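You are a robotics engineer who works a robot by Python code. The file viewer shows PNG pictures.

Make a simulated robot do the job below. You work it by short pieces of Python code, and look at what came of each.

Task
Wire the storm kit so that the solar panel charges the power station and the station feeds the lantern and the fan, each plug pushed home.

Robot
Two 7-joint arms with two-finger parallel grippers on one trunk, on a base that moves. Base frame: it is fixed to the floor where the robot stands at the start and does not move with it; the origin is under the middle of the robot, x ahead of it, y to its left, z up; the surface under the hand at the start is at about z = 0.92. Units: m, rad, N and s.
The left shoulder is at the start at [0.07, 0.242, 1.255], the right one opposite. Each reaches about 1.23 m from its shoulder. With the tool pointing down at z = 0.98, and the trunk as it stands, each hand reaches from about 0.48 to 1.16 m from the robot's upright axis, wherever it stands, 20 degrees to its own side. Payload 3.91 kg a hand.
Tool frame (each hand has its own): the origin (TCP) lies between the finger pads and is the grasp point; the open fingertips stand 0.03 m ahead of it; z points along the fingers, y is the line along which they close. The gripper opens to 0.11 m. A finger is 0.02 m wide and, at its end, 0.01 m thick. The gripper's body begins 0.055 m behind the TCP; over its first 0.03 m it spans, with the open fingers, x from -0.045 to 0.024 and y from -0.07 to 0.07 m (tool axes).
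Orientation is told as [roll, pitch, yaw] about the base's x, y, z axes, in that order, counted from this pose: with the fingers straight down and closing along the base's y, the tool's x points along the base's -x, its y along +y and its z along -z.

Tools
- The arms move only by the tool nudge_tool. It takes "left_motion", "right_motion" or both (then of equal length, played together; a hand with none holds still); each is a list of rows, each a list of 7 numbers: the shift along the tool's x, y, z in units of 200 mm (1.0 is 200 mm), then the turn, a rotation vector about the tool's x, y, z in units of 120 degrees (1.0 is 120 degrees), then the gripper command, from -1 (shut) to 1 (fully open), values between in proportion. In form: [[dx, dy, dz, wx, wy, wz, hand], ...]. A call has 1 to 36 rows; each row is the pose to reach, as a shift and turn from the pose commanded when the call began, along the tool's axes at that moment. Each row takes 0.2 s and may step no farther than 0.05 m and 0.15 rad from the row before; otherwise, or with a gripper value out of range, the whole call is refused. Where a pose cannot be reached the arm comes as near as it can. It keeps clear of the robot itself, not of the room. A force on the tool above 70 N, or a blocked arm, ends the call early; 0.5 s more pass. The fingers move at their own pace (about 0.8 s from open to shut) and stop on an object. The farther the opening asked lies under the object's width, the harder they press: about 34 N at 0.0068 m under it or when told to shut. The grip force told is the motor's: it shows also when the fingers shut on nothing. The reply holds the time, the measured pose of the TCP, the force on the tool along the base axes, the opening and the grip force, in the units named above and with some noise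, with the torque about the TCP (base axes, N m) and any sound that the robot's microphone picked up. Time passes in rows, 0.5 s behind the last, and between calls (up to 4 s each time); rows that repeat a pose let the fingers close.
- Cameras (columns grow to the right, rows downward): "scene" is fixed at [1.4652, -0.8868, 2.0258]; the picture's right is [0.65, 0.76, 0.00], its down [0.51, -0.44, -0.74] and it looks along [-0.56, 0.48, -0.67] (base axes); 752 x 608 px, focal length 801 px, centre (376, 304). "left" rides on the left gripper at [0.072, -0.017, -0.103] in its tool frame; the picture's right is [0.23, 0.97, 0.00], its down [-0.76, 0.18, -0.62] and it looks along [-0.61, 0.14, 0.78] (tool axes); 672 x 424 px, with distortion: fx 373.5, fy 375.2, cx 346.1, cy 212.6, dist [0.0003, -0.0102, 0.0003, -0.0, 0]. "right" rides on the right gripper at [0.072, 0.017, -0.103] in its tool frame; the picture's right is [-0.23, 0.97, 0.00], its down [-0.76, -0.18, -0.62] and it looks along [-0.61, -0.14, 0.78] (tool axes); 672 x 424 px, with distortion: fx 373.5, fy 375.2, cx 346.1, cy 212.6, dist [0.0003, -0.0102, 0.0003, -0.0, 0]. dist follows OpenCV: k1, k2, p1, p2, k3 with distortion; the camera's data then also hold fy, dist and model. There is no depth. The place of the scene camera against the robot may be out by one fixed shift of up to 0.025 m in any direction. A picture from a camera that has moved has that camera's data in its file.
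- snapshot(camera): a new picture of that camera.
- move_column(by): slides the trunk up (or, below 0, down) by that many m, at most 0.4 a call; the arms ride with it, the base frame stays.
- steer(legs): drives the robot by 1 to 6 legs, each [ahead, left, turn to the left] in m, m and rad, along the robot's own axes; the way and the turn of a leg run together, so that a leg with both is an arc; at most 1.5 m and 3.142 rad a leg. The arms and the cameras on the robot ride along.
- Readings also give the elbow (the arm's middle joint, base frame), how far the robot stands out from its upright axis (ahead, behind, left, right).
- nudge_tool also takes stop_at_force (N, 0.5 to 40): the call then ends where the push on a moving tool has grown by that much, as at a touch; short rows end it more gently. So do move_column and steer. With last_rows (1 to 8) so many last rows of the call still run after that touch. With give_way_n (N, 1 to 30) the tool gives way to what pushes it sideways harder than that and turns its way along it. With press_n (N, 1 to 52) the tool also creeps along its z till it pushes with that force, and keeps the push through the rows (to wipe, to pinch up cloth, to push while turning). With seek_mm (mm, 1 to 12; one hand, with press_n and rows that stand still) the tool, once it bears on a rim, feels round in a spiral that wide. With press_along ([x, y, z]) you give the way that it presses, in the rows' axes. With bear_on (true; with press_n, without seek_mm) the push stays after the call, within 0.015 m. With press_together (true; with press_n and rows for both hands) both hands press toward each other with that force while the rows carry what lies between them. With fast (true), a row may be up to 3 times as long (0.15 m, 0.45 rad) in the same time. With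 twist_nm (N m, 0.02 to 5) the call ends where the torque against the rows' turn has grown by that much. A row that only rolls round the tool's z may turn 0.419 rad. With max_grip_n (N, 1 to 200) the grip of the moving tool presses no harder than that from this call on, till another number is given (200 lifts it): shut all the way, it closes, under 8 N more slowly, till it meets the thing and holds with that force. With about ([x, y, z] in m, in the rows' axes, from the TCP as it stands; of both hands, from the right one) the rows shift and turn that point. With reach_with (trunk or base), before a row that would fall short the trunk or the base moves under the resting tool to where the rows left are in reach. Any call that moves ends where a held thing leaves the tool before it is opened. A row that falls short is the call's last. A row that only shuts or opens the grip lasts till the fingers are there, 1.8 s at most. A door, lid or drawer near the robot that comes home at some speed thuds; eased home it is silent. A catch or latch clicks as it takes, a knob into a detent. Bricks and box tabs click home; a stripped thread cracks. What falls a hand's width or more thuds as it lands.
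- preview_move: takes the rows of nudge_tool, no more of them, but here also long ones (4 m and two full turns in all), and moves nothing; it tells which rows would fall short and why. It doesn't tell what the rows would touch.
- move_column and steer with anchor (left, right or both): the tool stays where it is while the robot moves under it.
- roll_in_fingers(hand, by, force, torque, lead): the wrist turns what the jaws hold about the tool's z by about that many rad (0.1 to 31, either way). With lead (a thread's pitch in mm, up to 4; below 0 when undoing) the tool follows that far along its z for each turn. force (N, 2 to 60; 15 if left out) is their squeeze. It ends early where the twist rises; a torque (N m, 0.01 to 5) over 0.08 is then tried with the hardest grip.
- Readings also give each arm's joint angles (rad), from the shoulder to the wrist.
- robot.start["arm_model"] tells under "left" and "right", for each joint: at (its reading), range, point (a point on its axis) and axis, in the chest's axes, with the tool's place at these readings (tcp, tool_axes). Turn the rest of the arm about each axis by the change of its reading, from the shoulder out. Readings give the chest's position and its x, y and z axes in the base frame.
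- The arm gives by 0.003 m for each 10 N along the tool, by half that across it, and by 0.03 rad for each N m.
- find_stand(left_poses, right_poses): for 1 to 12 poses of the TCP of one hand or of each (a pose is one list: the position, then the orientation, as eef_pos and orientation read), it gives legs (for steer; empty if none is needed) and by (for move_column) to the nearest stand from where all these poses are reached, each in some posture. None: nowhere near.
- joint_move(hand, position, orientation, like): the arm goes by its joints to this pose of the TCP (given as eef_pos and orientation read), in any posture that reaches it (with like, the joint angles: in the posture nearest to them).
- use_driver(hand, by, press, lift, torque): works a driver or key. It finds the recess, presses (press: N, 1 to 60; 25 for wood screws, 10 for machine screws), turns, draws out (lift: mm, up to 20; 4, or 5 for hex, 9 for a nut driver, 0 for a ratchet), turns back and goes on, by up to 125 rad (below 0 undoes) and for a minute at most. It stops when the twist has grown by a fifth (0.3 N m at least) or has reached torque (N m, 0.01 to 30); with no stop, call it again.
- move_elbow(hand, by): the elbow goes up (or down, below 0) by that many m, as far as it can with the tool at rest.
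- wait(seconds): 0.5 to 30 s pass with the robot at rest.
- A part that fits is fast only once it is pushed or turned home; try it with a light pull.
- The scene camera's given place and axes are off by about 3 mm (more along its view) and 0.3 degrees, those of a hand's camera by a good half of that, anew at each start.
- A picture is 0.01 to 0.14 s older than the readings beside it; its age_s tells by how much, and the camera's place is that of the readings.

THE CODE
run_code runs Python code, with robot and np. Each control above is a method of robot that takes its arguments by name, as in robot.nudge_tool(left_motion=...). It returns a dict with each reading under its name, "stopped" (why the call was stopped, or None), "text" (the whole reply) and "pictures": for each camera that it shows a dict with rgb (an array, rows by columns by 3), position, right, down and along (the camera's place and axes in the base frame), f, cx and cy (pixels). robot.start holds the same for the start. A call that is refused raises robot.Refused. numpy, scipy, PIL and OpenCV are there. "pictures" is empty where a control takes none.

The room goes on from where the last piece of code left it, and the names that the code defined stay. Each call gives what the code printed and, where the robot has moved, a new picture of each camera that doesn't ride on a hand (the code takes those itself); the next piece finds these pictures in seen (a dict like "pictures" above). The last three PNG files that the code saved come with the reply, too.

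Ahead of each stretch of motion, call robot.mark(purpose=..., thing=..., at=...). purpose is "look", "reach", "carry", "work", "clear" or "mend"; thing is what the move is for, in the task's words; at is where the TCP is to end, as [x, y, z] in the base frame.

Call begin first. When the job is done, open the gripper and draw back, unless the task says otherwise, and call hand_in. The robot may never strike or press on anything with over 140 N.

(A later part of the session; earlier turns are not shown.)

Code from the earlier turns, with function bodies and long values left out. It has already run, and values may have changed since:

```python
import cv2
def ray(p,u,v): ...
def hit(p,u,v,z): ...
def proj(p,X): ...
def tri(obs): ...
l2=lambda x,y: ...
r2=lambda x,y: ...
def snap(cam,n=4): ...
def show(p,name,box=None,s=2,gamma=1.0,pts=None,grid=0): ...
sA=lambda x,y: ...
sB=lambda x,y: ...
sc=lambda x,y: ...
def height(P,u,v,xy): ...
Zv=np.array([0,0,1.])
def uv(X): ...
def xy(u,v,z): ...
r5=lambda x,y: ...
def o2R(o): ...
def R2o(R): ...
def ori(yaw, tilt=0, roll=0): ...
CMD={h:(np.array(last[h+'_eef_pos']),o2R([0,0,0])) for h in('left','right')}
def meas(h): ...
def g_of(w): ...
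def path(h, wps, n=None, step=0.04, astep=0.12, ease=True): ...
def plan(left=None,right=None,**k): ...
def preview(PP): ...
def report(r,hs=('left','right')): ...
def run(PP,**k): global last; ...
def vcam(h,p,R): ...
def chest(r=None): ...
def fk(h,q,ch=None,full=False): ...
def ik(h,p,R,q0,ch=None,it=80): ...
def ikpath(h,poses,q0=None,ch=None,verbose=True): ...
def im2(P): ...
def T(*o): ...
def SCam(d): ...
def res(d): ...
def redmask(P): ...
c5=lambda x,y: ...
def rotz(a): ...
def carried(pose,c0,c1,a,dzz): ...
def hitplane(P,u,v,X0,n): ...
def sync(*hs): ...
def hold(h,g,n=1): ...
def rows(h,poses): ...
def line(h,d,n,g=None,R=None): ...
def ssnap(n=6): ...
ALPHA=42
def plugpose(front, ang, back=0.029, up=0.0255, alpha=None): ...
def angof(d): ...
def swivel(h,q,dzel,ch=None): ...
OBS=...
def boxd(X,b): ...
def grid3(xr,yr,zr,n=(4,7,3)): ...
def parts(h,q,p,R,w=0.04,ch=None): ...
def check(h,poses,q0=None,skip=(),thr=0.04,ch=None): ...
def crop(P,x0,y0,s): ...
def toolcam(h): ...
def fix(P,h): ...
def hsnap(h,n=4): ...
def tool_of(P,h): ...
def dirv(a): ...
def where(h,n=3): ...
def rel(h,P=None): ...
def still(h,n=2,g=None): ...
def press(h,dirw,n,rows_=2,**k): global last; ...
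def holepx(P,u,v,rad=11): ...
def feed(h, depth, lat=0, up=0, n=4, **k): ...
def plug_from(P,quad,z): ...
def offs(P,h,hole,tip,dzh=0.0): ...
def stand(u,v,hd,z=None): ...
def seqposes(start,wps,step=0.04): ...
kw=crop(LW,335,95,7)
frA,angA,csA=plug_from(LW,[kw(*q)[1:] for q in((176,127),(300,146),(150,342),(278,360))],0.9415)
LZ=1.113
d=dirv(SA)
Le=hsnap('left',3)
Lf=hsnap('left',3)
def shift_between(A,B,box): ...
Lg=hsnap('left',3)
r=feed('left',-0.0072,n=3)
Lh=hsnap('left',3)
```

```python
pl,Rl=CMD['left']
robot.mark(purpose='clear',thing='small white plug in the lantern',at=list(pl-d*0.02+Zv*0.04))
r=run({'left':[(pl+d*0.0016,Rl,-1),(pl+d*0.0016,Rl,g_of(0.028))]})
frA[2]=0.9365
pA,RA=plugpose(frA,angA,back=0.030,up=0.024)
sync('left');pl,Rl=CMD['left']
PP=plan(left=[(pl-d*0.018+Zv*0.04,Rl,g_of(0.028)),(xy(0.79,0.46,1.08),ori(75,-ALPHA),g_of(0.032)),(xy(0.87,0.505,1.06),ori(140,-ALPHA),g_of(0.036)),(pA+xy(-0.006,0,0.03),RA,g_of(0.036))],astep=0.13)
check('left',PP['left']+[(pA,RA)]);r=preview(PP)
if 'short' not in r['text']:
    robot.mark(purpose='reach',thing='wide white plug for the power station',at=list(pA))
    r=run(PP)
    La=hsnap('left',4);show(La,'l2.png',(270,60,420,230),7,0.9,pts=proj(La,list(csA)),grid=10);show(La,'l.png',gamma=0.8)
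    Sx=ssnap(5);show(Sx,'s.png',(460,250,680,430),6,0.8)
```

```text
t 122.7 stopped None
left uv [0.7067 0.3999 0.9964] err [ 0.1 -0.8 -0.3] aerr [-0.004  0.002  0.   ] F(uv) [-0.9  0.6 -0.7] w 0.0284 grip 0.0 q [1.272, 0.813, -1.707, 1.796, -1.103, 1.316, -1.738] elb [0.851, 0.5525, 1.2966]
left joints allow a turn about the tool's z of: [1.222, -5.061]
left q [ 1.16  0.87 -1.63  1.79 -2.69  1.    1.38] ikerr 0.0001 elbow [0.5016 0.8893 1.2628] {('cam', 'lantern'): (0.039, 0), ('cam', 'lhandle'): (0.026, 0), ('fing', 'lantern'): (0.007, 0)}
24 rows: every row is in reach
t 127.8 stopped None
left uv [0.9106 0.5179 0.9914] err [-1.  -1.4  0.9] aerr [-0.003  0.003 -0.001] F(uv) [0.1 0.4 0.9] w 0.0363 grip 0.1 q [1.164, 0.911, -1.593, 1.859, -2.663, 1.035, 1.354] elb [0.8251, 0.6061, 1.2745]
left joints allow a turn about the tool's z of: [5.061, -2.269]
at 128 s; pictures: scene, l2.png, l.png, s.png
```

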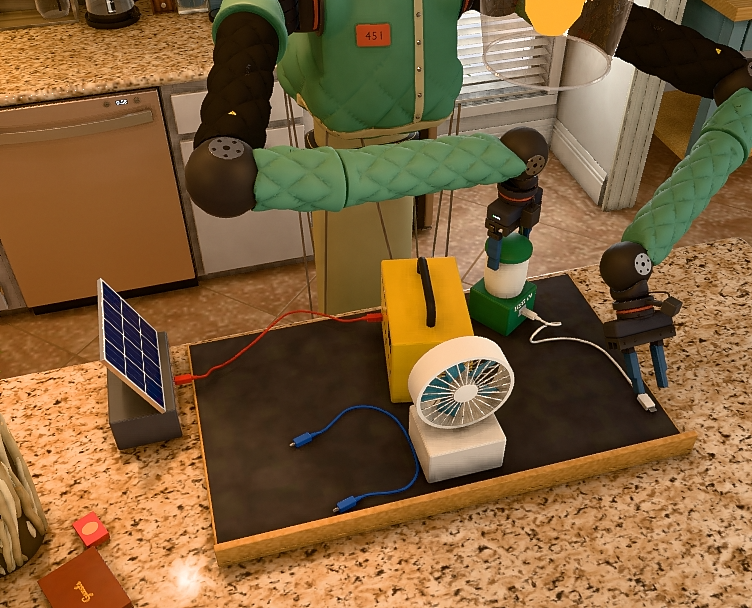

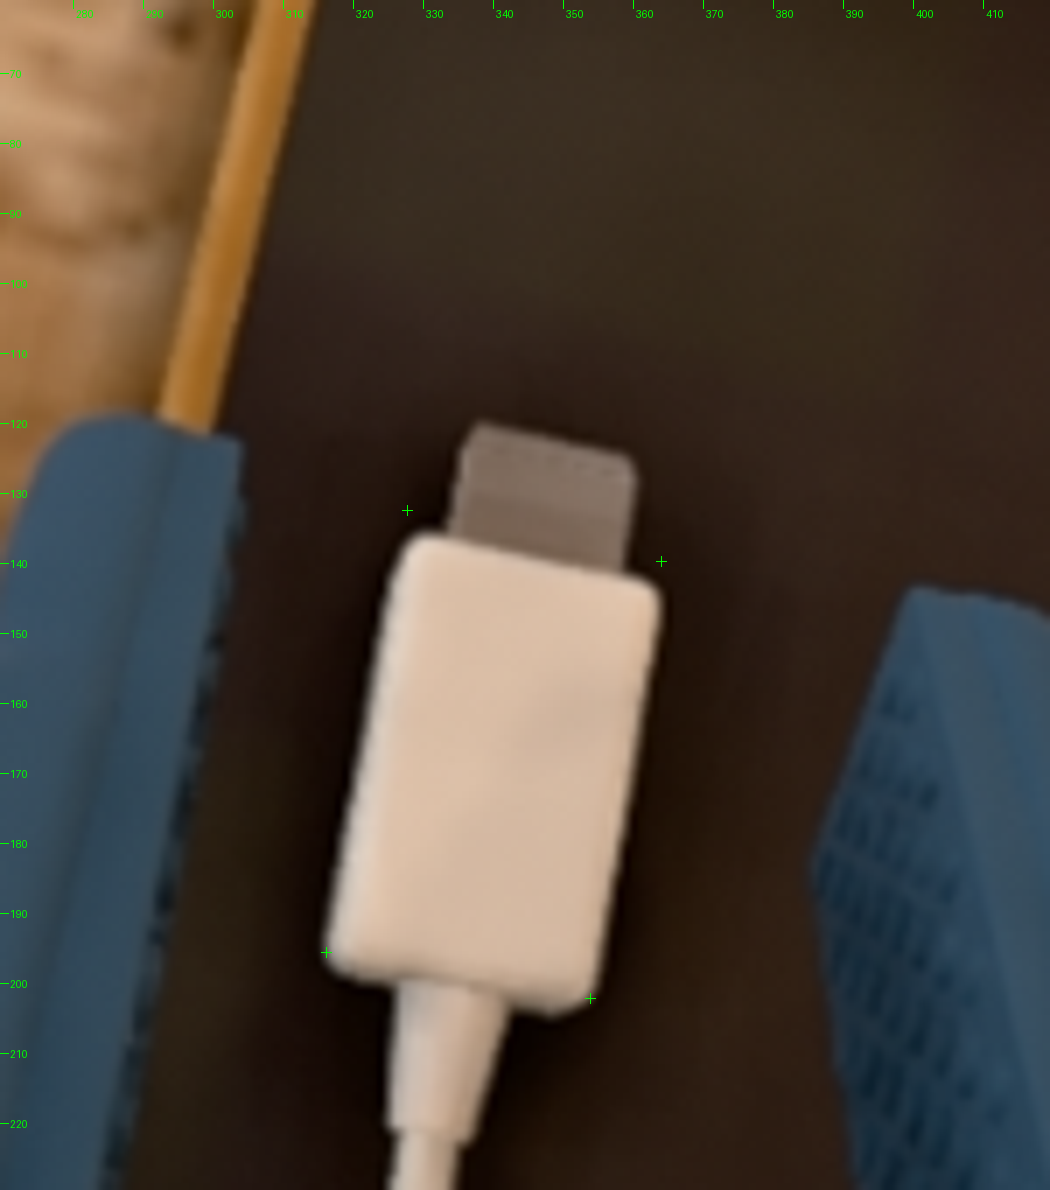

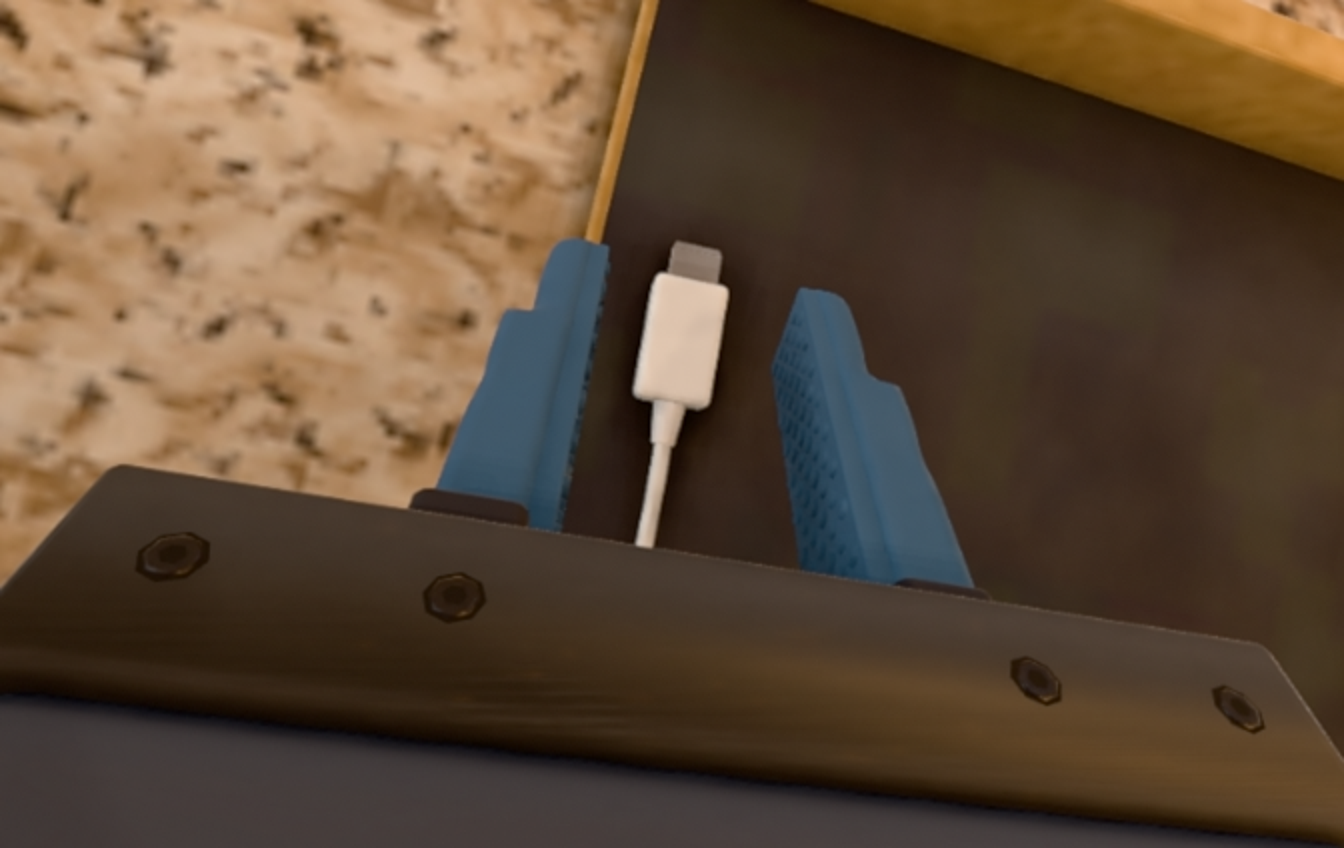

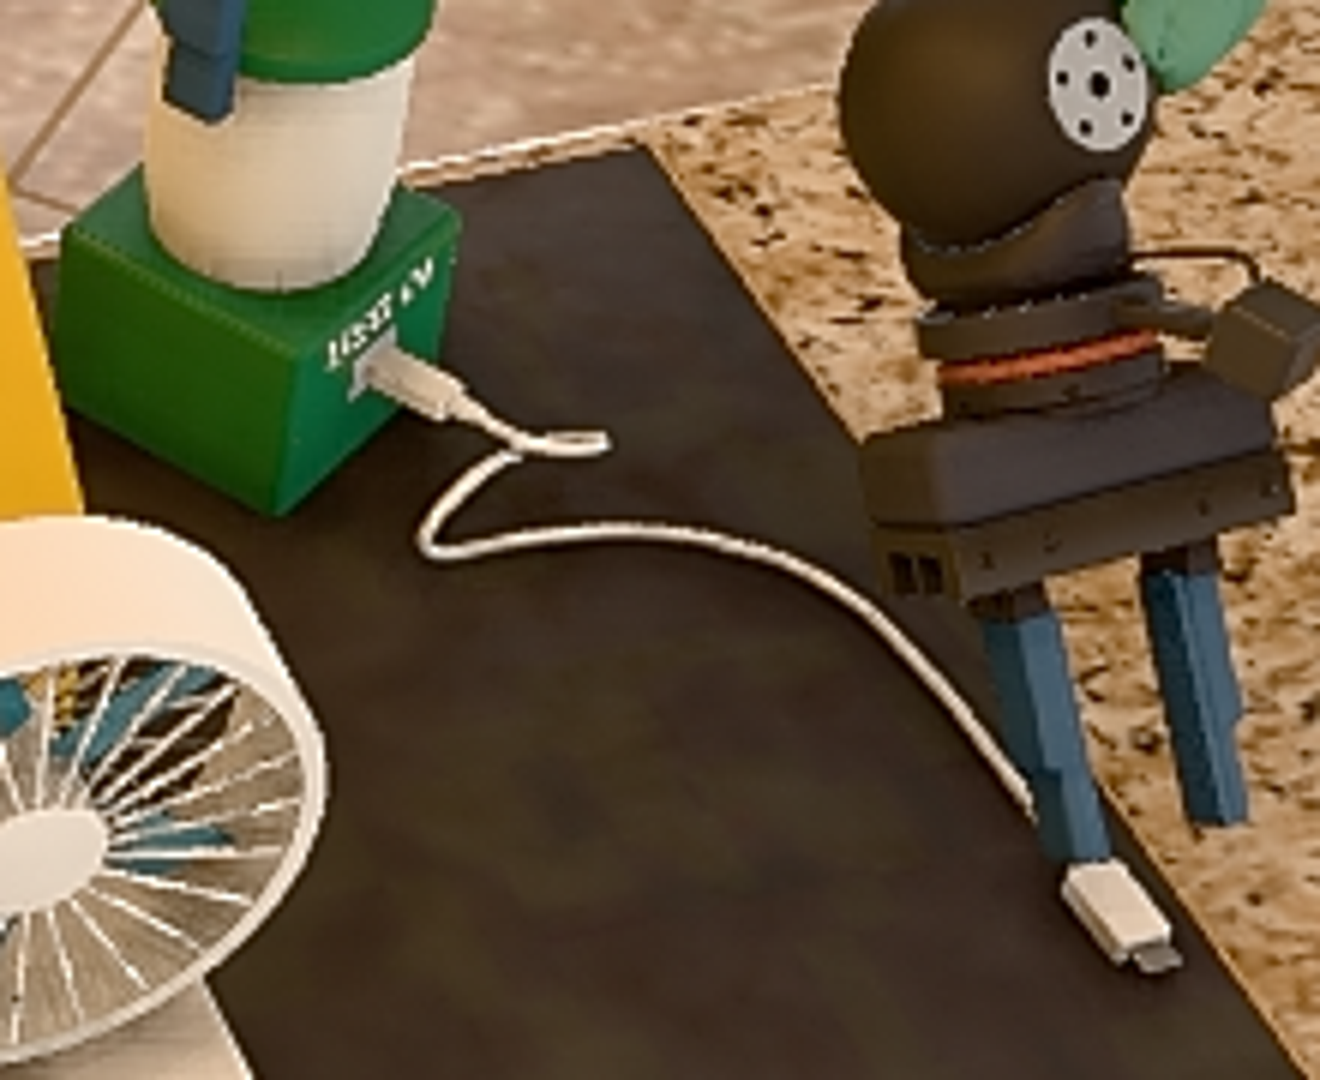

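```python
ka=crop(La,270,60,7)
print(T(ka(665,585),kw(300,146)),T(ka(403,528),kw(176,127)),T(ka(555,440),kw(240,80)))
fr,ang,cs=plug_from(La,[ka(*q)[1:] for q in((403,528),(665,585),(322,970),(593,1022))],0.941)
fr[2]=0.936
p,R=plugpose(fr,ang,back=0.0303,up=0.0236);p=p+R[:,1]*0.0006;print(uv(p))
pt,Rt=tool_of(La,'left');CMD['left']=(pt,Rt)
r=run(plan(left=[(p,R,g_of(0.03))],step=0.012),stop_at_force=3)
dzz=0.9600-r['left_eef_pos'][2]
p0,R_=CMD['left'];pc=p0+Zv*float(np.clip(dzz,-0.002,0))
r=run({'left':[(pc,R_,-1)]})
Lb=hsnap('left',4);pt,Rt=tool_of(Lb,'left');print(uv(pt));show(Lb,'l2.png',(290,70,420,230),7,0.9,grid=10)
```

```text
(array([0.9424, 0.5142, 0.9551]), [0.0006, 0.0006]) (array([0.9435, 0.5307, 0.9484]), [0.0004, 0.0004]) (array([0.9541, 0.5218, 0.942 ]), [0.0007, 0.0007])
front [0.9456 0.5208 0.941 ] len 0.0305 w 0.0186 ang 2.9
[0.9154 0.5187 0.9596]
t 130.0 stopped stopped in row 5 (left hand): the force on the tool changed by as much as was asked; the commanded pose now lies on the row's line, as far along as the tool got
left uv [0.9146 0.518  0.9613] err [0. 0. 0.] aerr [0. 0. 0.] F(uv) [0.7 1.4 2. ] w 0.0305 grip 0.3 q [1.14, 0.89, -1.613, 1.822, -2.712, 1.007, 1.384] elb [0.8217, 0.5976, 1.2649]
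left joints allow a turn about the tool's z of: [5.061, -2.269] | stopped in row 5 (left hand): the force on the tool changed by as much as was asked; the commanded pose now lies on the row's line, as far along as the tool got
t 130.7 stopped None
left uv [0.9135 0.5173 0.9613] err [-1.3 -0.2  1.3] aerr [-0.     0.     0.002] F(uv) [0.3 2.  5.3] w 0.0166 grip 34.3 q [1.14, 0.888, -1.613, 1.82, -2.712, 1.007, 1.384] elb [0.8204, 0.596, 1.2621]
left joints allow a turn about the tool's z of: [5.061, -2.269]
[0.9127 0.5192 0.9611]
at 131 s; pictures: scene, l2.png
```

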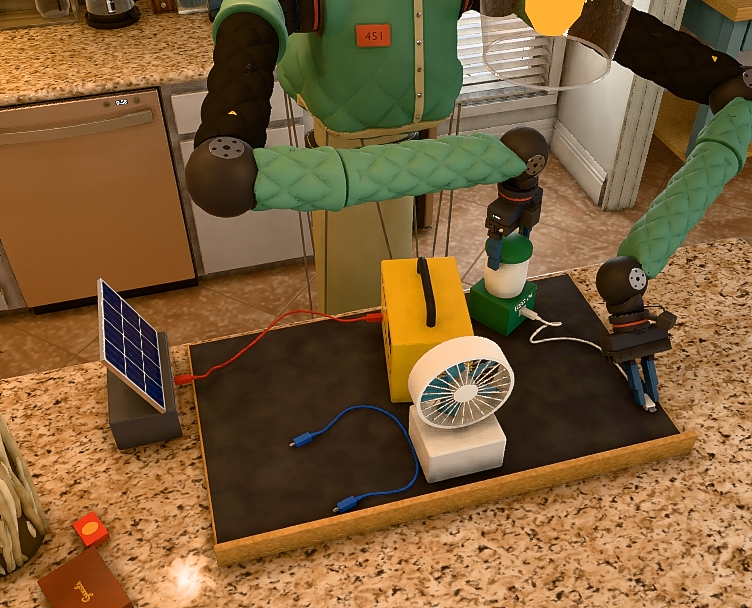

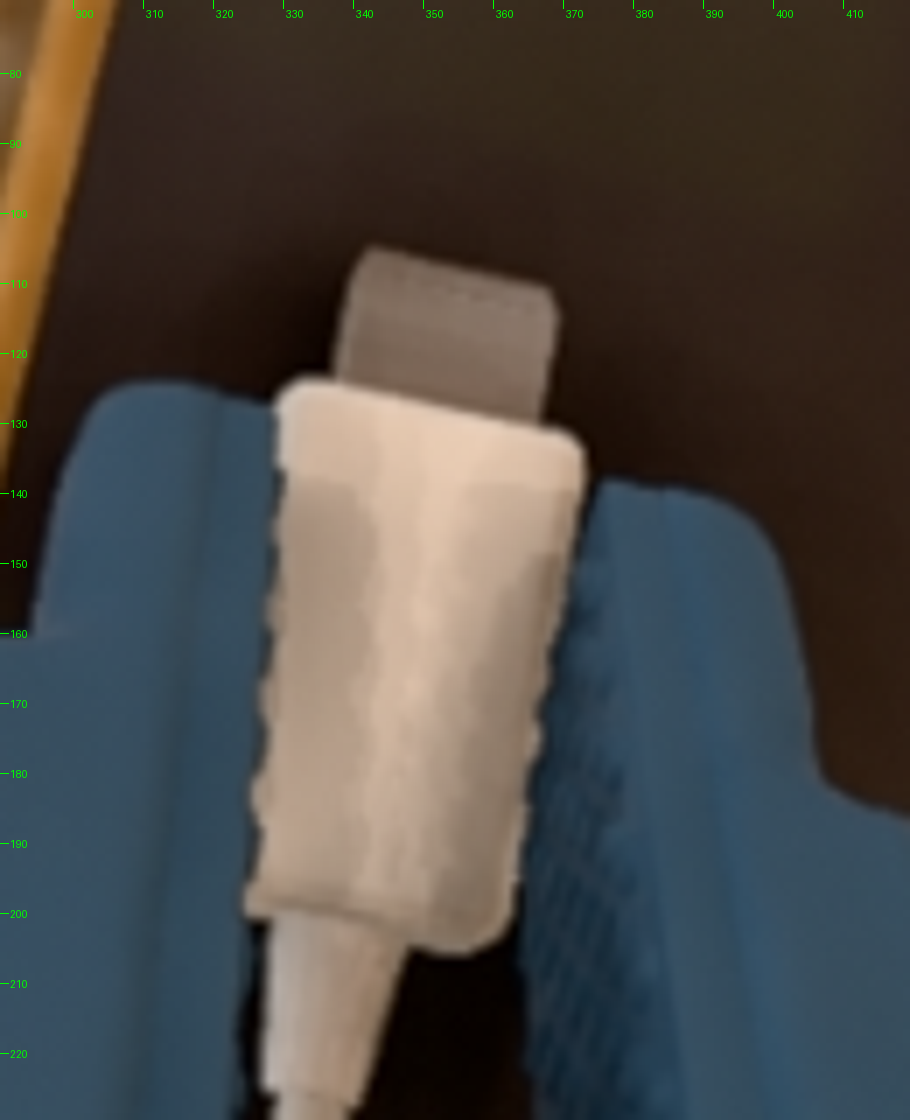

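```python
kb=crop(Lb,290,70,7)
TIPPX=kb(461,266)[1:]; ZG=0.9612
TIP=Rt.T@(hit(Lb,*TIPPX,0.9385)-pt);print(TIP,'plug dir',angof(hit(*kb(583,460),0.942)-hit(*kb(512,915),0.942)),'tool',angof(Rt[:,2]))
LbA=Lb
CMD['left']=(pt,CMD['left'][1]);sync('right')
pr,Rr=CMD['right']
PP=plan(left=[(xy(0.913,0.51,1.0),ori(185,-38),-1),(xy(0.912,0.46,1.035),ori(198,-18),-1),(xy(0.91,0.435,1.04),ori(203,-12),-1)],
        right=[(pr+Zv*0.016,Rr,-1),(xy(0.66,0.375,LZ+0.016),ori(-10),-1),(xy(0.675,0.385,LZ+0.016),ori(-65),-1)],astep=0.125)
r=preview(PP)
if 'short' not in r['text']:
    robot.mark(purpose='carry',thing='lantern back to its place',at=list(xy(0.688,0.362,LZ)))
    r=run(PP)
    Sx=ssnap(4);show(Sx,'s.png',(440,220,680,430),6,0.8)
```

```text
[ 0.0147 -0.0003  0.0439] plug dir 3.3311042633098706 tool 2.5350667006976275
17 rows: every row is in reach
t 134.7 stopped None
left uv [0.9122 0.4345 1.0378] err [ 1.8 -1.4 -2.2] aerr [ 0.004 -0.001  0.007] F(uv) [-0.4 -0.1 -0.6] w 0.0166 grip 34.4 q [1.258, 0.709, -1.494, 1.712, -2.044, 1.45, 1.442] elb [0.8607, 0.4978, 1.2892]
right uv [0.6738 0.3865 1.1215] err [-0.5  1.8 -7.5] aerr [-0.012  0.001  0.006] F(uv) [ 0.4  0.4 -9.2] w 0.0871 grip 33.8 q [1.419, 0.293, -1.62, 1.962, -1.754, 1.553, -0.344] elb [0.5566, -0.3894, 1.3421]
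left joints allow a turn about the tool's z of: [4.538, -2.094] | right joints allow a turn about the tool's z of: [3.491, -2.618]
at 135 s; pictures: scene, s.png
```

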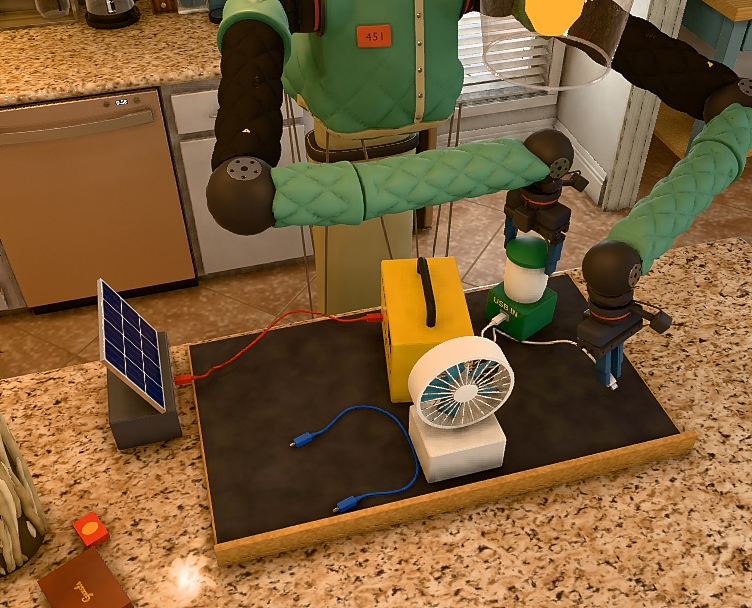

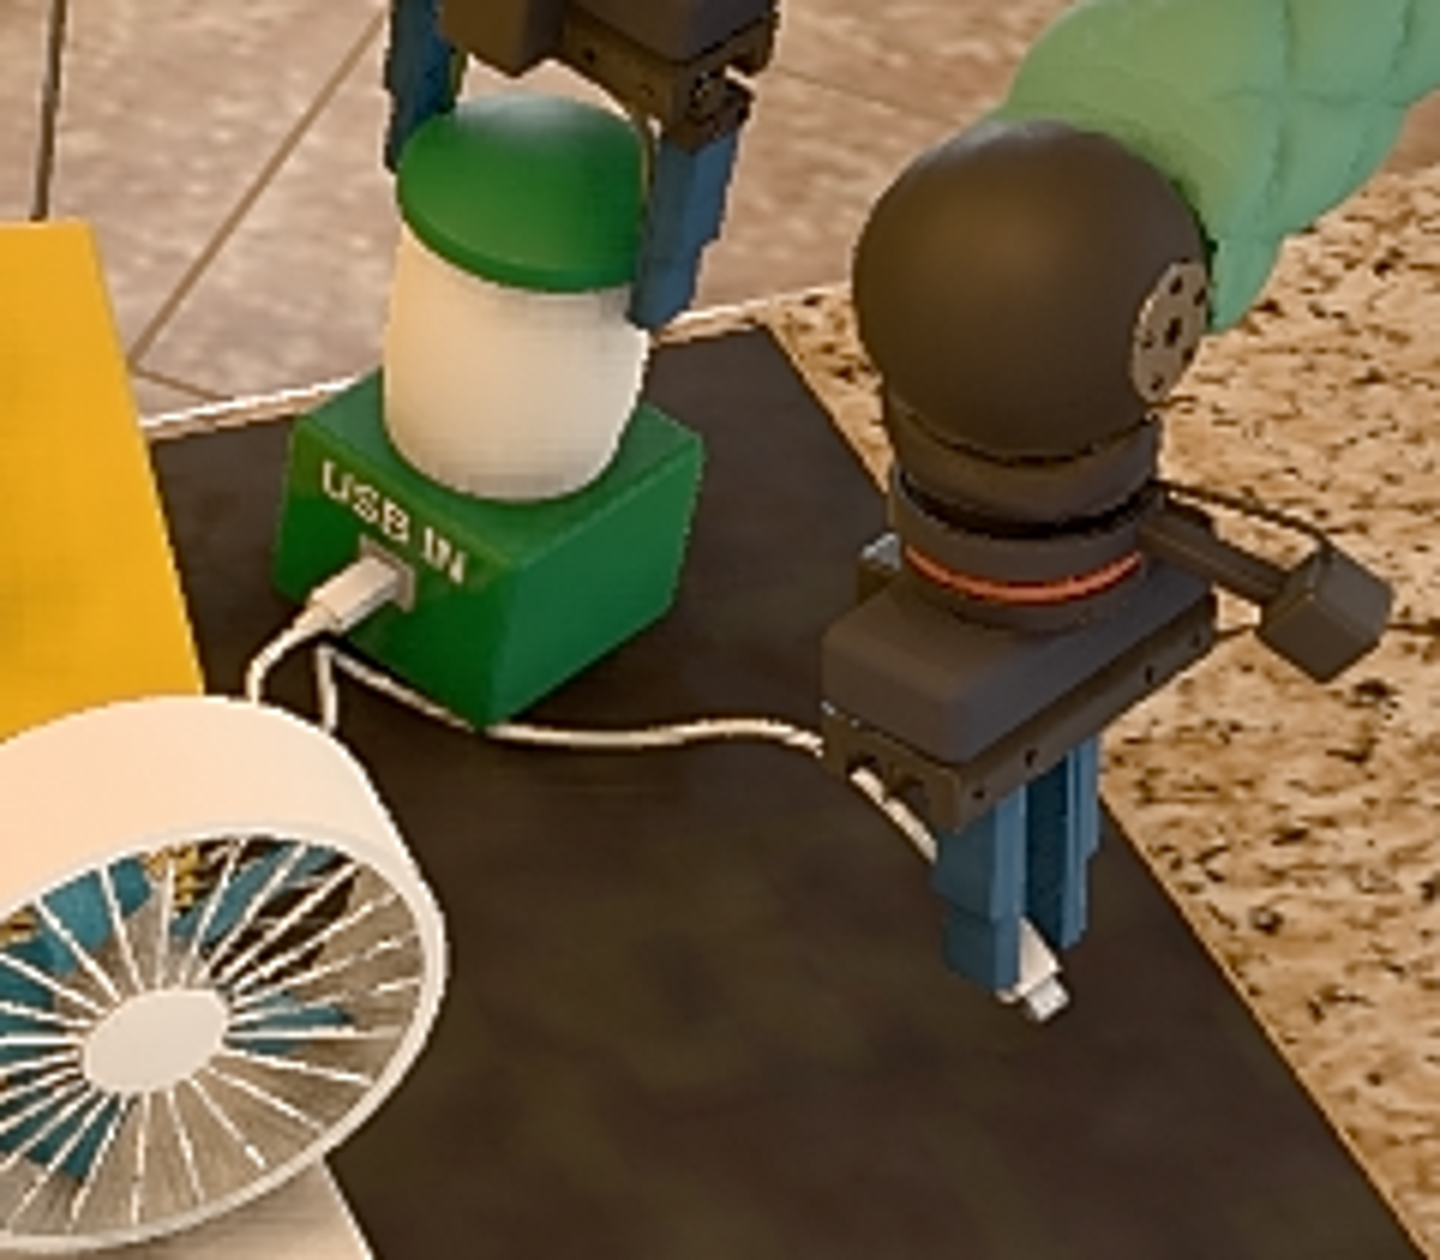

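```python
sync('left','right');pr,Rr=CMD['right']
LF=xy(0.689,0.364,0);LFN=-130
PPl=path('left',[(xy(0.925,0.37,1.12),ori(195,-14),-1),(xy(0.90,0.305,1.19),ori(190,-15),-1)],n=14)
PPl=path('left',[(xy(0.925,0.37,1.12),ori(195,-14),-1),(xy(0.90,0.305,1.19),ori(190,-15),-1)],n=8)
PPr=path('right',[(xy(0.678,0.384,1.127),ori(-95),-1),(LF+Zv*1.125,ori(LFN),-1)],n=12)
PP={'left':PPl+[PPl[-1]]*6,'right':[(pr+Zv*0.002,Rr,-1),(pr+Zv*0.003,Rr,-1)]+[(p_+Zv*0.003*(1-i/11),R_,g) for i,(p_,R_,g) in enumerate(PPr)]}
OBS['lantern']=(0.689,0.364,-130,0.047,0.047,0.93,1.11);OBS['lhandle']=(0.71,0.39,-130,0.08,0.072,1.11,1.36)
check('left',PPl,thr=0.06);r=preview(PP)
if 'short' not in r['text']:
    r=run(PP)
    Sx=ssnap(4);show(Sx,'s.png',(440,220,680,430),6,0.8)
    La=hsnap('left',2);show(La,'l.png',gamma=0.7);Ra=hsnap('right',2);show(Ra,'r.png',gamma=0.7)
```

```text
left q [ 1.41  0.54 -1.45  1.75 -1.96  1.58  1.36] ikerr 0.0001 elbow [0.6359 0.7474 1.3448] {('fore', 'lhandle'): (-0.05, 5), ('wrist', 'lhandle'): (0.01, 0), ('body', 'lhandle'): (0.027, 4), ('body', 'fanhead'): (0.039, 5), ('fing', 'fanhead'): (0.056, 7)}
14 rows: every row is in reach
t 138.5 stopped None
left uv [0.9005 0.3043 1.189 ] err [ 0.2 -0.9 -1. ] aerr [0.007 0.002 0.002] F(uv) [-0.6  0.6 -0.2] w 0.0166 grip 33.9 q [1.428, 0.557, -1.454, 1.775, -1.95, 1.59, 1.381] elb [0.8868, 0.4085, 1.3544]
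right uv [0.6905 0.3638 1.124 ] err [ 1.3 -0.8 -1. ] aerr [ 0.007 -0.001  0.004] F(uv) [ 0.9  0.3 -9.1] w 0.0871 grip 33.4 q [1.367, 0.342, -1.546, 1.965, -1.777, 1.595, 0.737] elb [0.5368, -0.4085, 1.313]
left joints allow a turn about the tool's z of: [4.363, -1.745] | right joints allow a turn about the tool's z of: [2.443, -3.665]
at 138 s; pictures: scene, s.png, l.png, r.png
```

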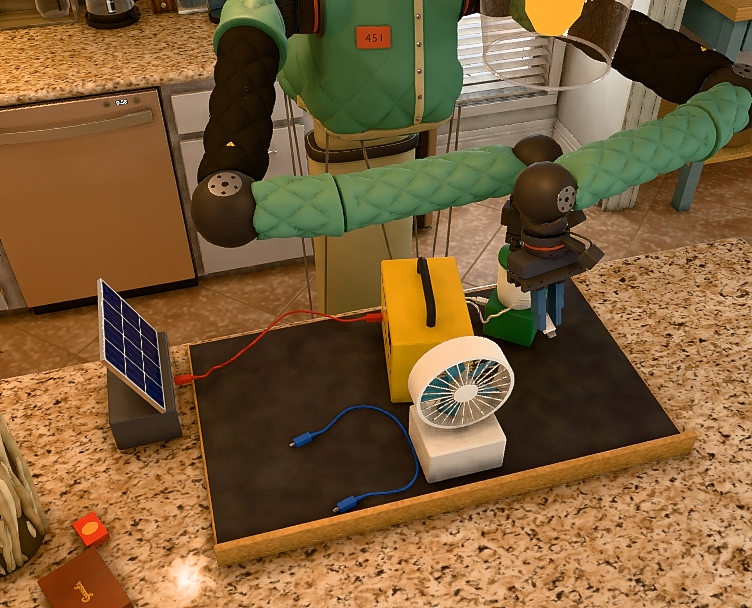

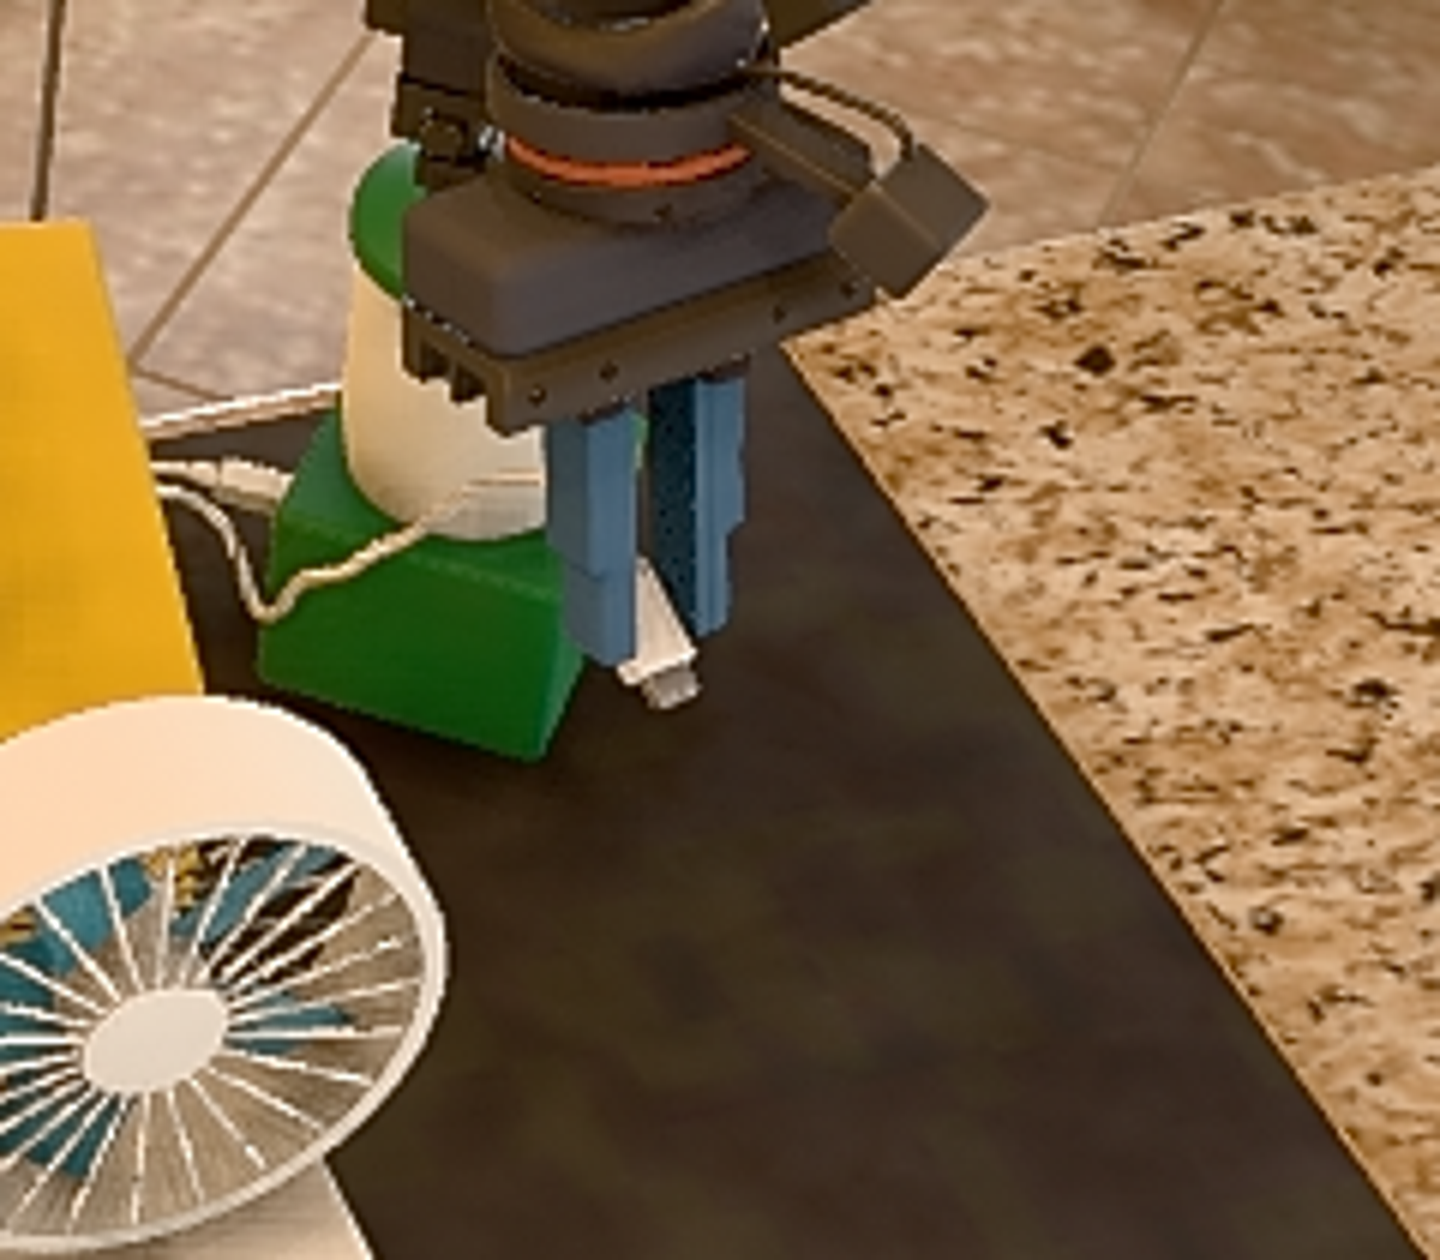

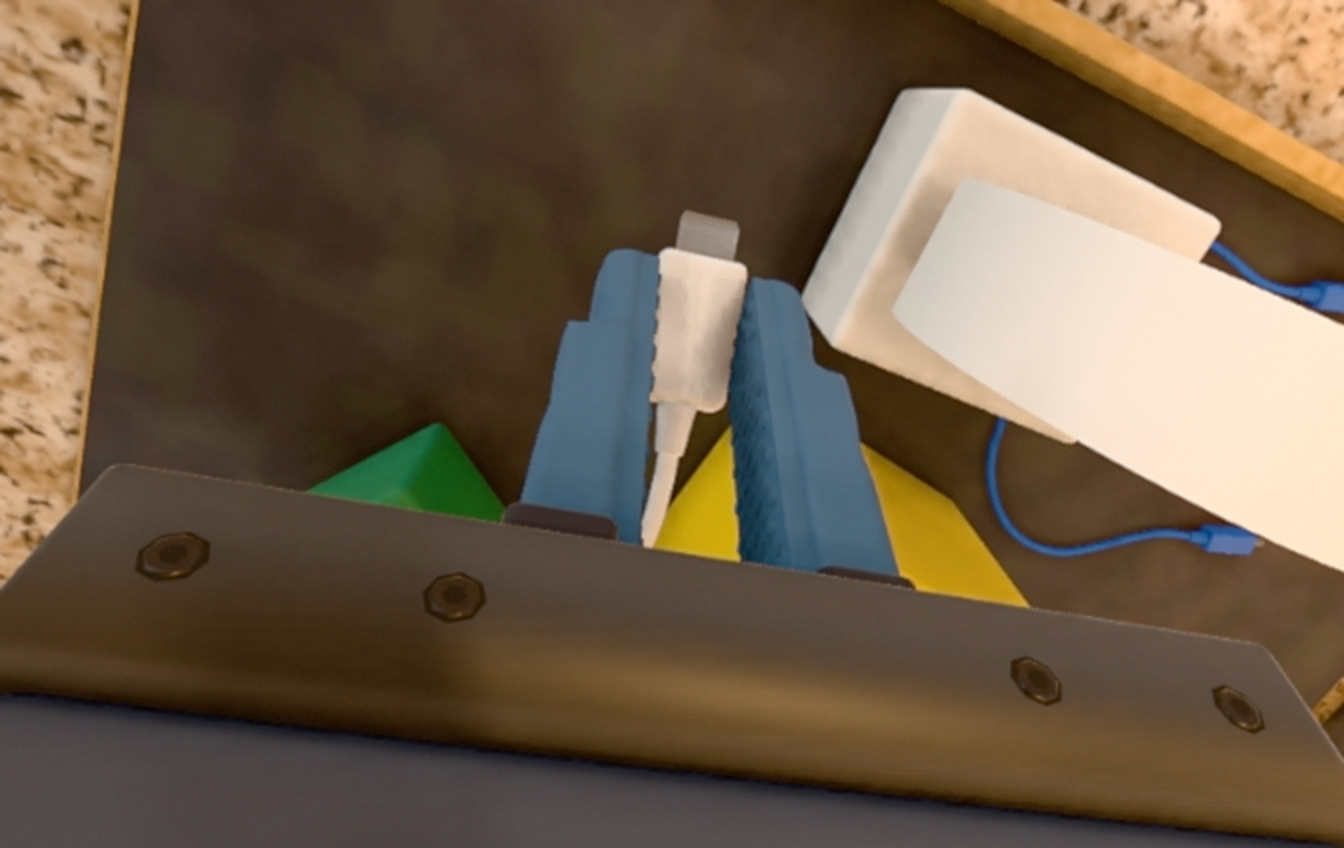

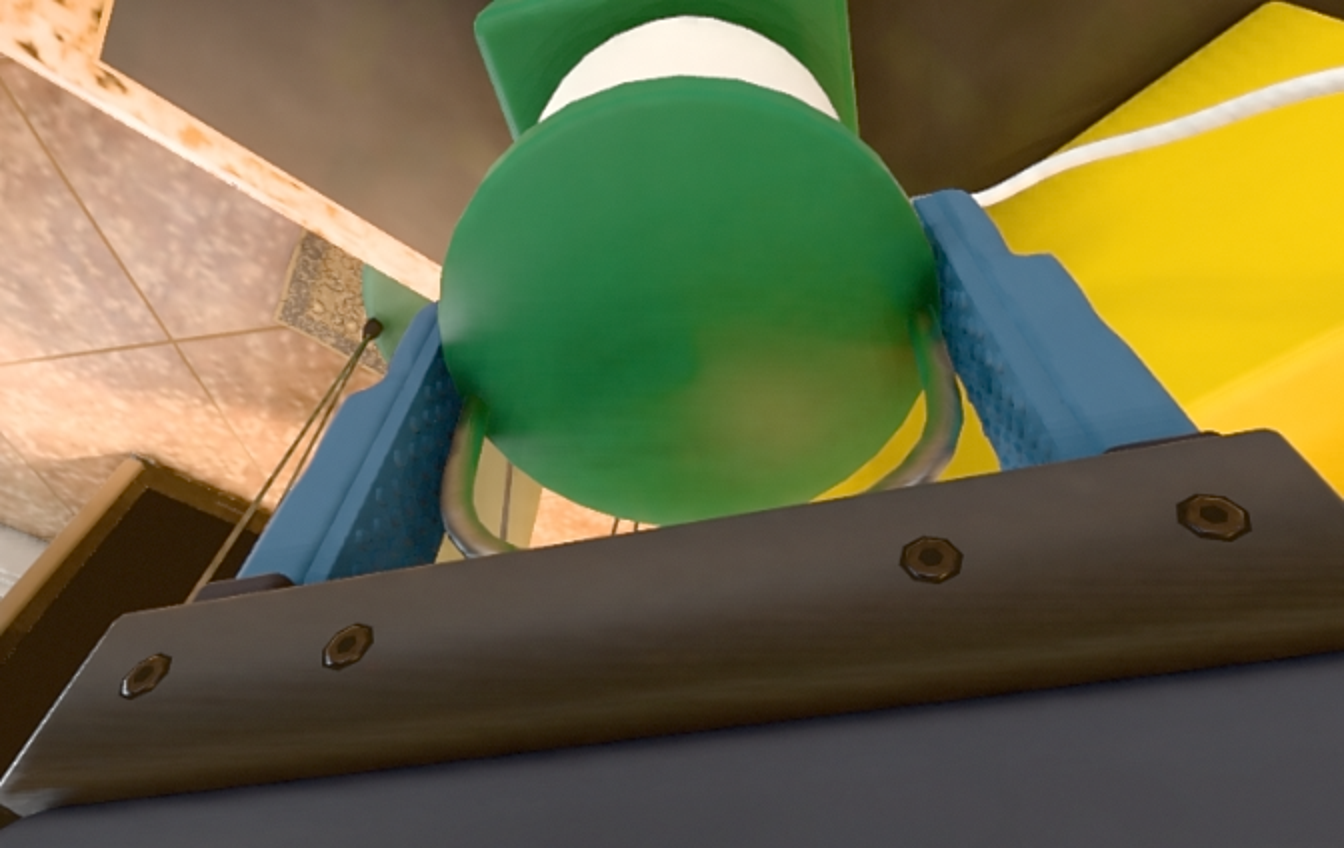

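```python
r=run({'right':line('right',Zv*-0.017,6)},stop_at_force=7)
pr,Rr=CMD['right']
robot.mark(purpose='clear',thing='lantern',at=list(xy(0.82,-0.2,1.22)))
r=run({'right':[(pr-Zv*0.001,Rr,-1),(pr-Zv*0.001,Rr,1)]})
sync('right');pr,Rr=CMD['right']
PP=plan(right=[(pr+dirv(-130)*0.02+Zv*0.04,Rr,1),(pr+dirv(-130)*0.07+Zv*0.095,Rr,1),(xy(0.66,0.12,1.25),ori(-150),0.2),(xy(0.75,-0.08,1.25),ori(-185,-5),g_of(0.04)),(xy(0.86,-0.2,1.22),ori(-215,-15),g_of(0.032))])
OBS['lhandle']=(0.689,0.364,-130,0.004,0.042,1.11,1.16)
check('right',PP['right']);preview(PP)
Ra=hsnap('right',2);show(Ra,'r.png',gamma=0.7)
```

```text
t 140.2 stopped stopped in row 6 (right hand): the force on the tool changed by as much as was asked; the commanded pose now lies on the row's line, as far along as the tool got
right uv [0.6905 0.3635 1.1141] err [0. 0. 0.] aerr [0. 0. 0.] F(uv) [-0.6  1.7 -7.4] w 0.0871 grip 34.0 q [1.354, 0.344, -1.555, 1.96, -1.785, 1.587, 0.731] elb [0.5347, -0.4072, 1.3067]
right joints allow a turn about the tool's z of: [2.443, -3.665] | stopped in row 6 (right hand): the force on the tool changed by as much as was asked; the commanded pose now lies on the row's line, as far along as the tool got
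t 141.2 stopped None
right uv [0.6904 0.3647 1.1121] err [ 0.5  1.1 -1. ] aerr [-0.003 -0.     0.001] F(uv) [ 0.1 -0.9 -0.1] w 0.1099 grip 0.1 q [1.353, 0.34, -1.557, 1.957, -1.789, 1.588, 0.733] elb [0.5389, -0.4067, 1.3079]
right joints allow a turn about the tool's z of: [2.443, -3.665]
right q [ 1.4   1.13 -1.38  1.84 -1.88  1.54  1.3 ] ikerr 0.0002 elbow [ 0.4105 -0.4598  1.3834] {('body', 'lhandle'): (0.02, 0), ('fing', 'lantern'): (0.008, 0), ('fing', 'lhandle'): (0.012, 0)}
20 rows: every row is in reach
at 141 s; pictures: scene, r.png
```

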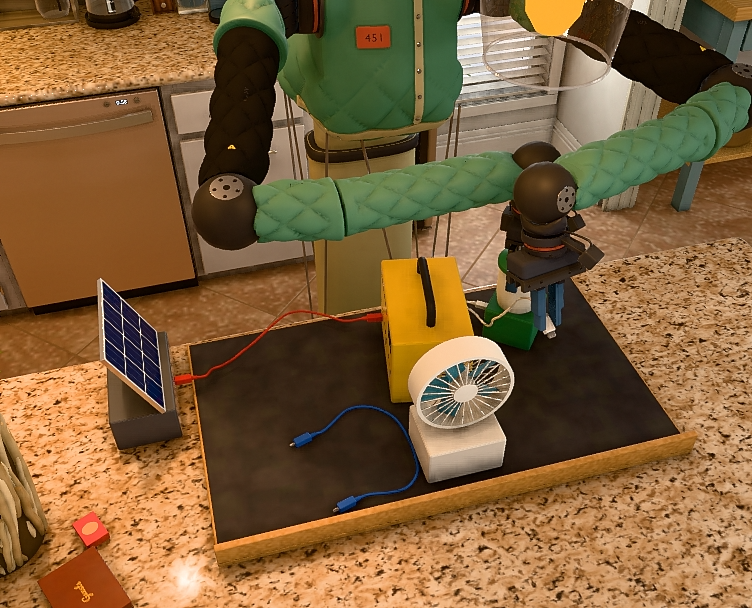

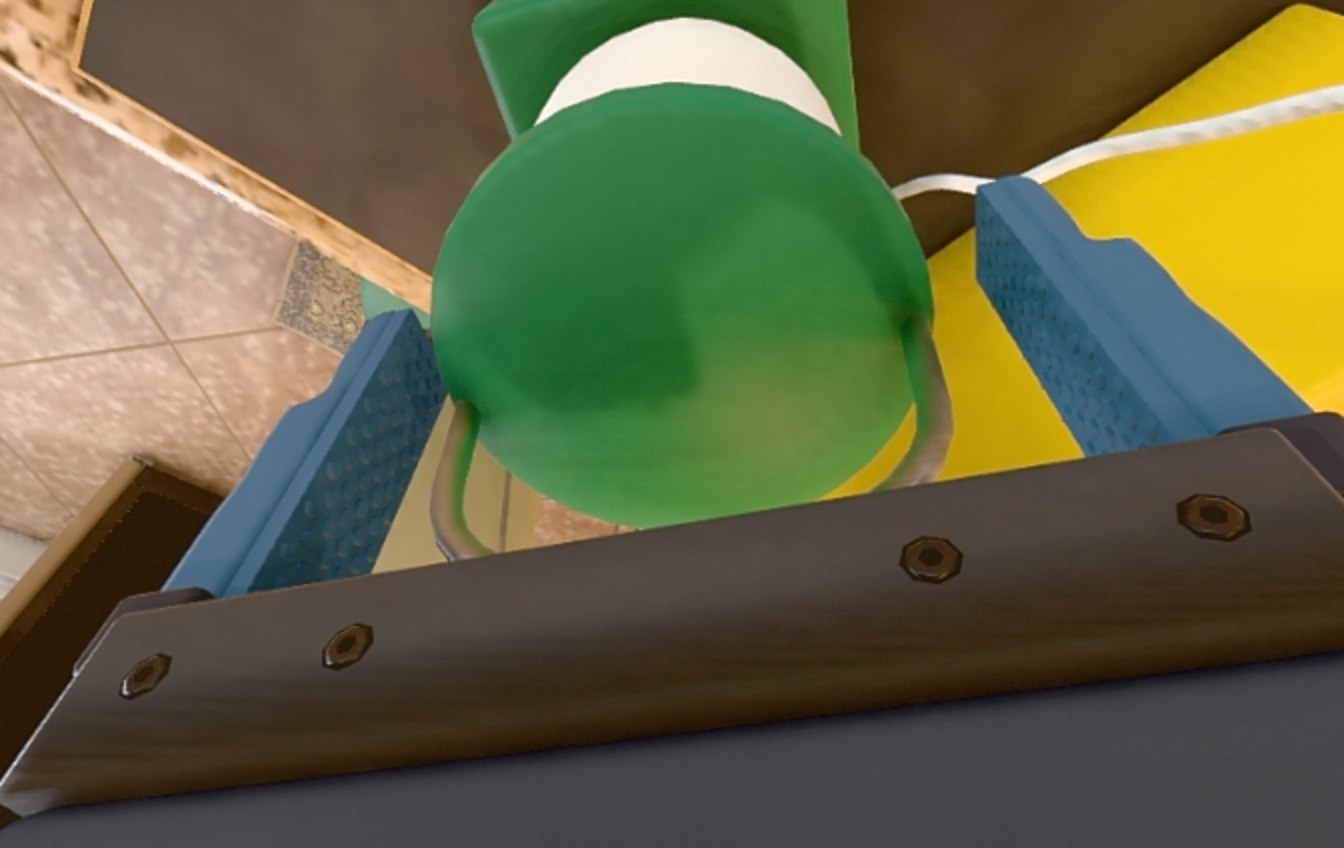

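```python
PP=plan(right=[(pr+dirv(-130)*0.02+Zv*0.04,Rr,1),(pr+dirv(-130)*0.07+Zv*0.095,Rr,1),(xy(0.67,0.12,1.25),ori(-155),0.6),(xy(0.78,-0.05,1.25),ori(-195,0),0),(xy(0.89,-0.14,1.22),ori(-225,5),g_of(0.05))])
check('right',PP['right']);r=preview(PP)
if 'short' not in r['text']:
    r=run(PP)
    Ra=hsnap('right',4);show(Ra,'r.png',gamma=0.7)
```

```text
right q [ 1.42  0.99 -1.37  1.64 -1.56  1.65  1.42] ikerr 0.0001 elbow [ 0.4778 -0.4165  1.3776] {('body', 'lhandle'): (0.019, 0), ('fing', 'lantern'): (0.008, 0), ('fing', 'lhandle'): (0.012, 0)}
21 rows: every row is in reach
t 145.9 stopped None
right uv [ 0.8877 -0.144   1.2229] err [-3.8 -2.7  2.9] aerr [-0.004 -0.001 -0.002] F(uv) [-0.6  0.3  0.2] w 0.0507 grip 0.1 q [1.447, 1.002, -1.386, 1.676, -1.555, 1.66, 1.452] elb [0.2412, -0.5867, 1.3794]
right joints allow a turn about the tool's z of: [1.571, -4.363]
at 146 s; pictures: scene, r.png
```

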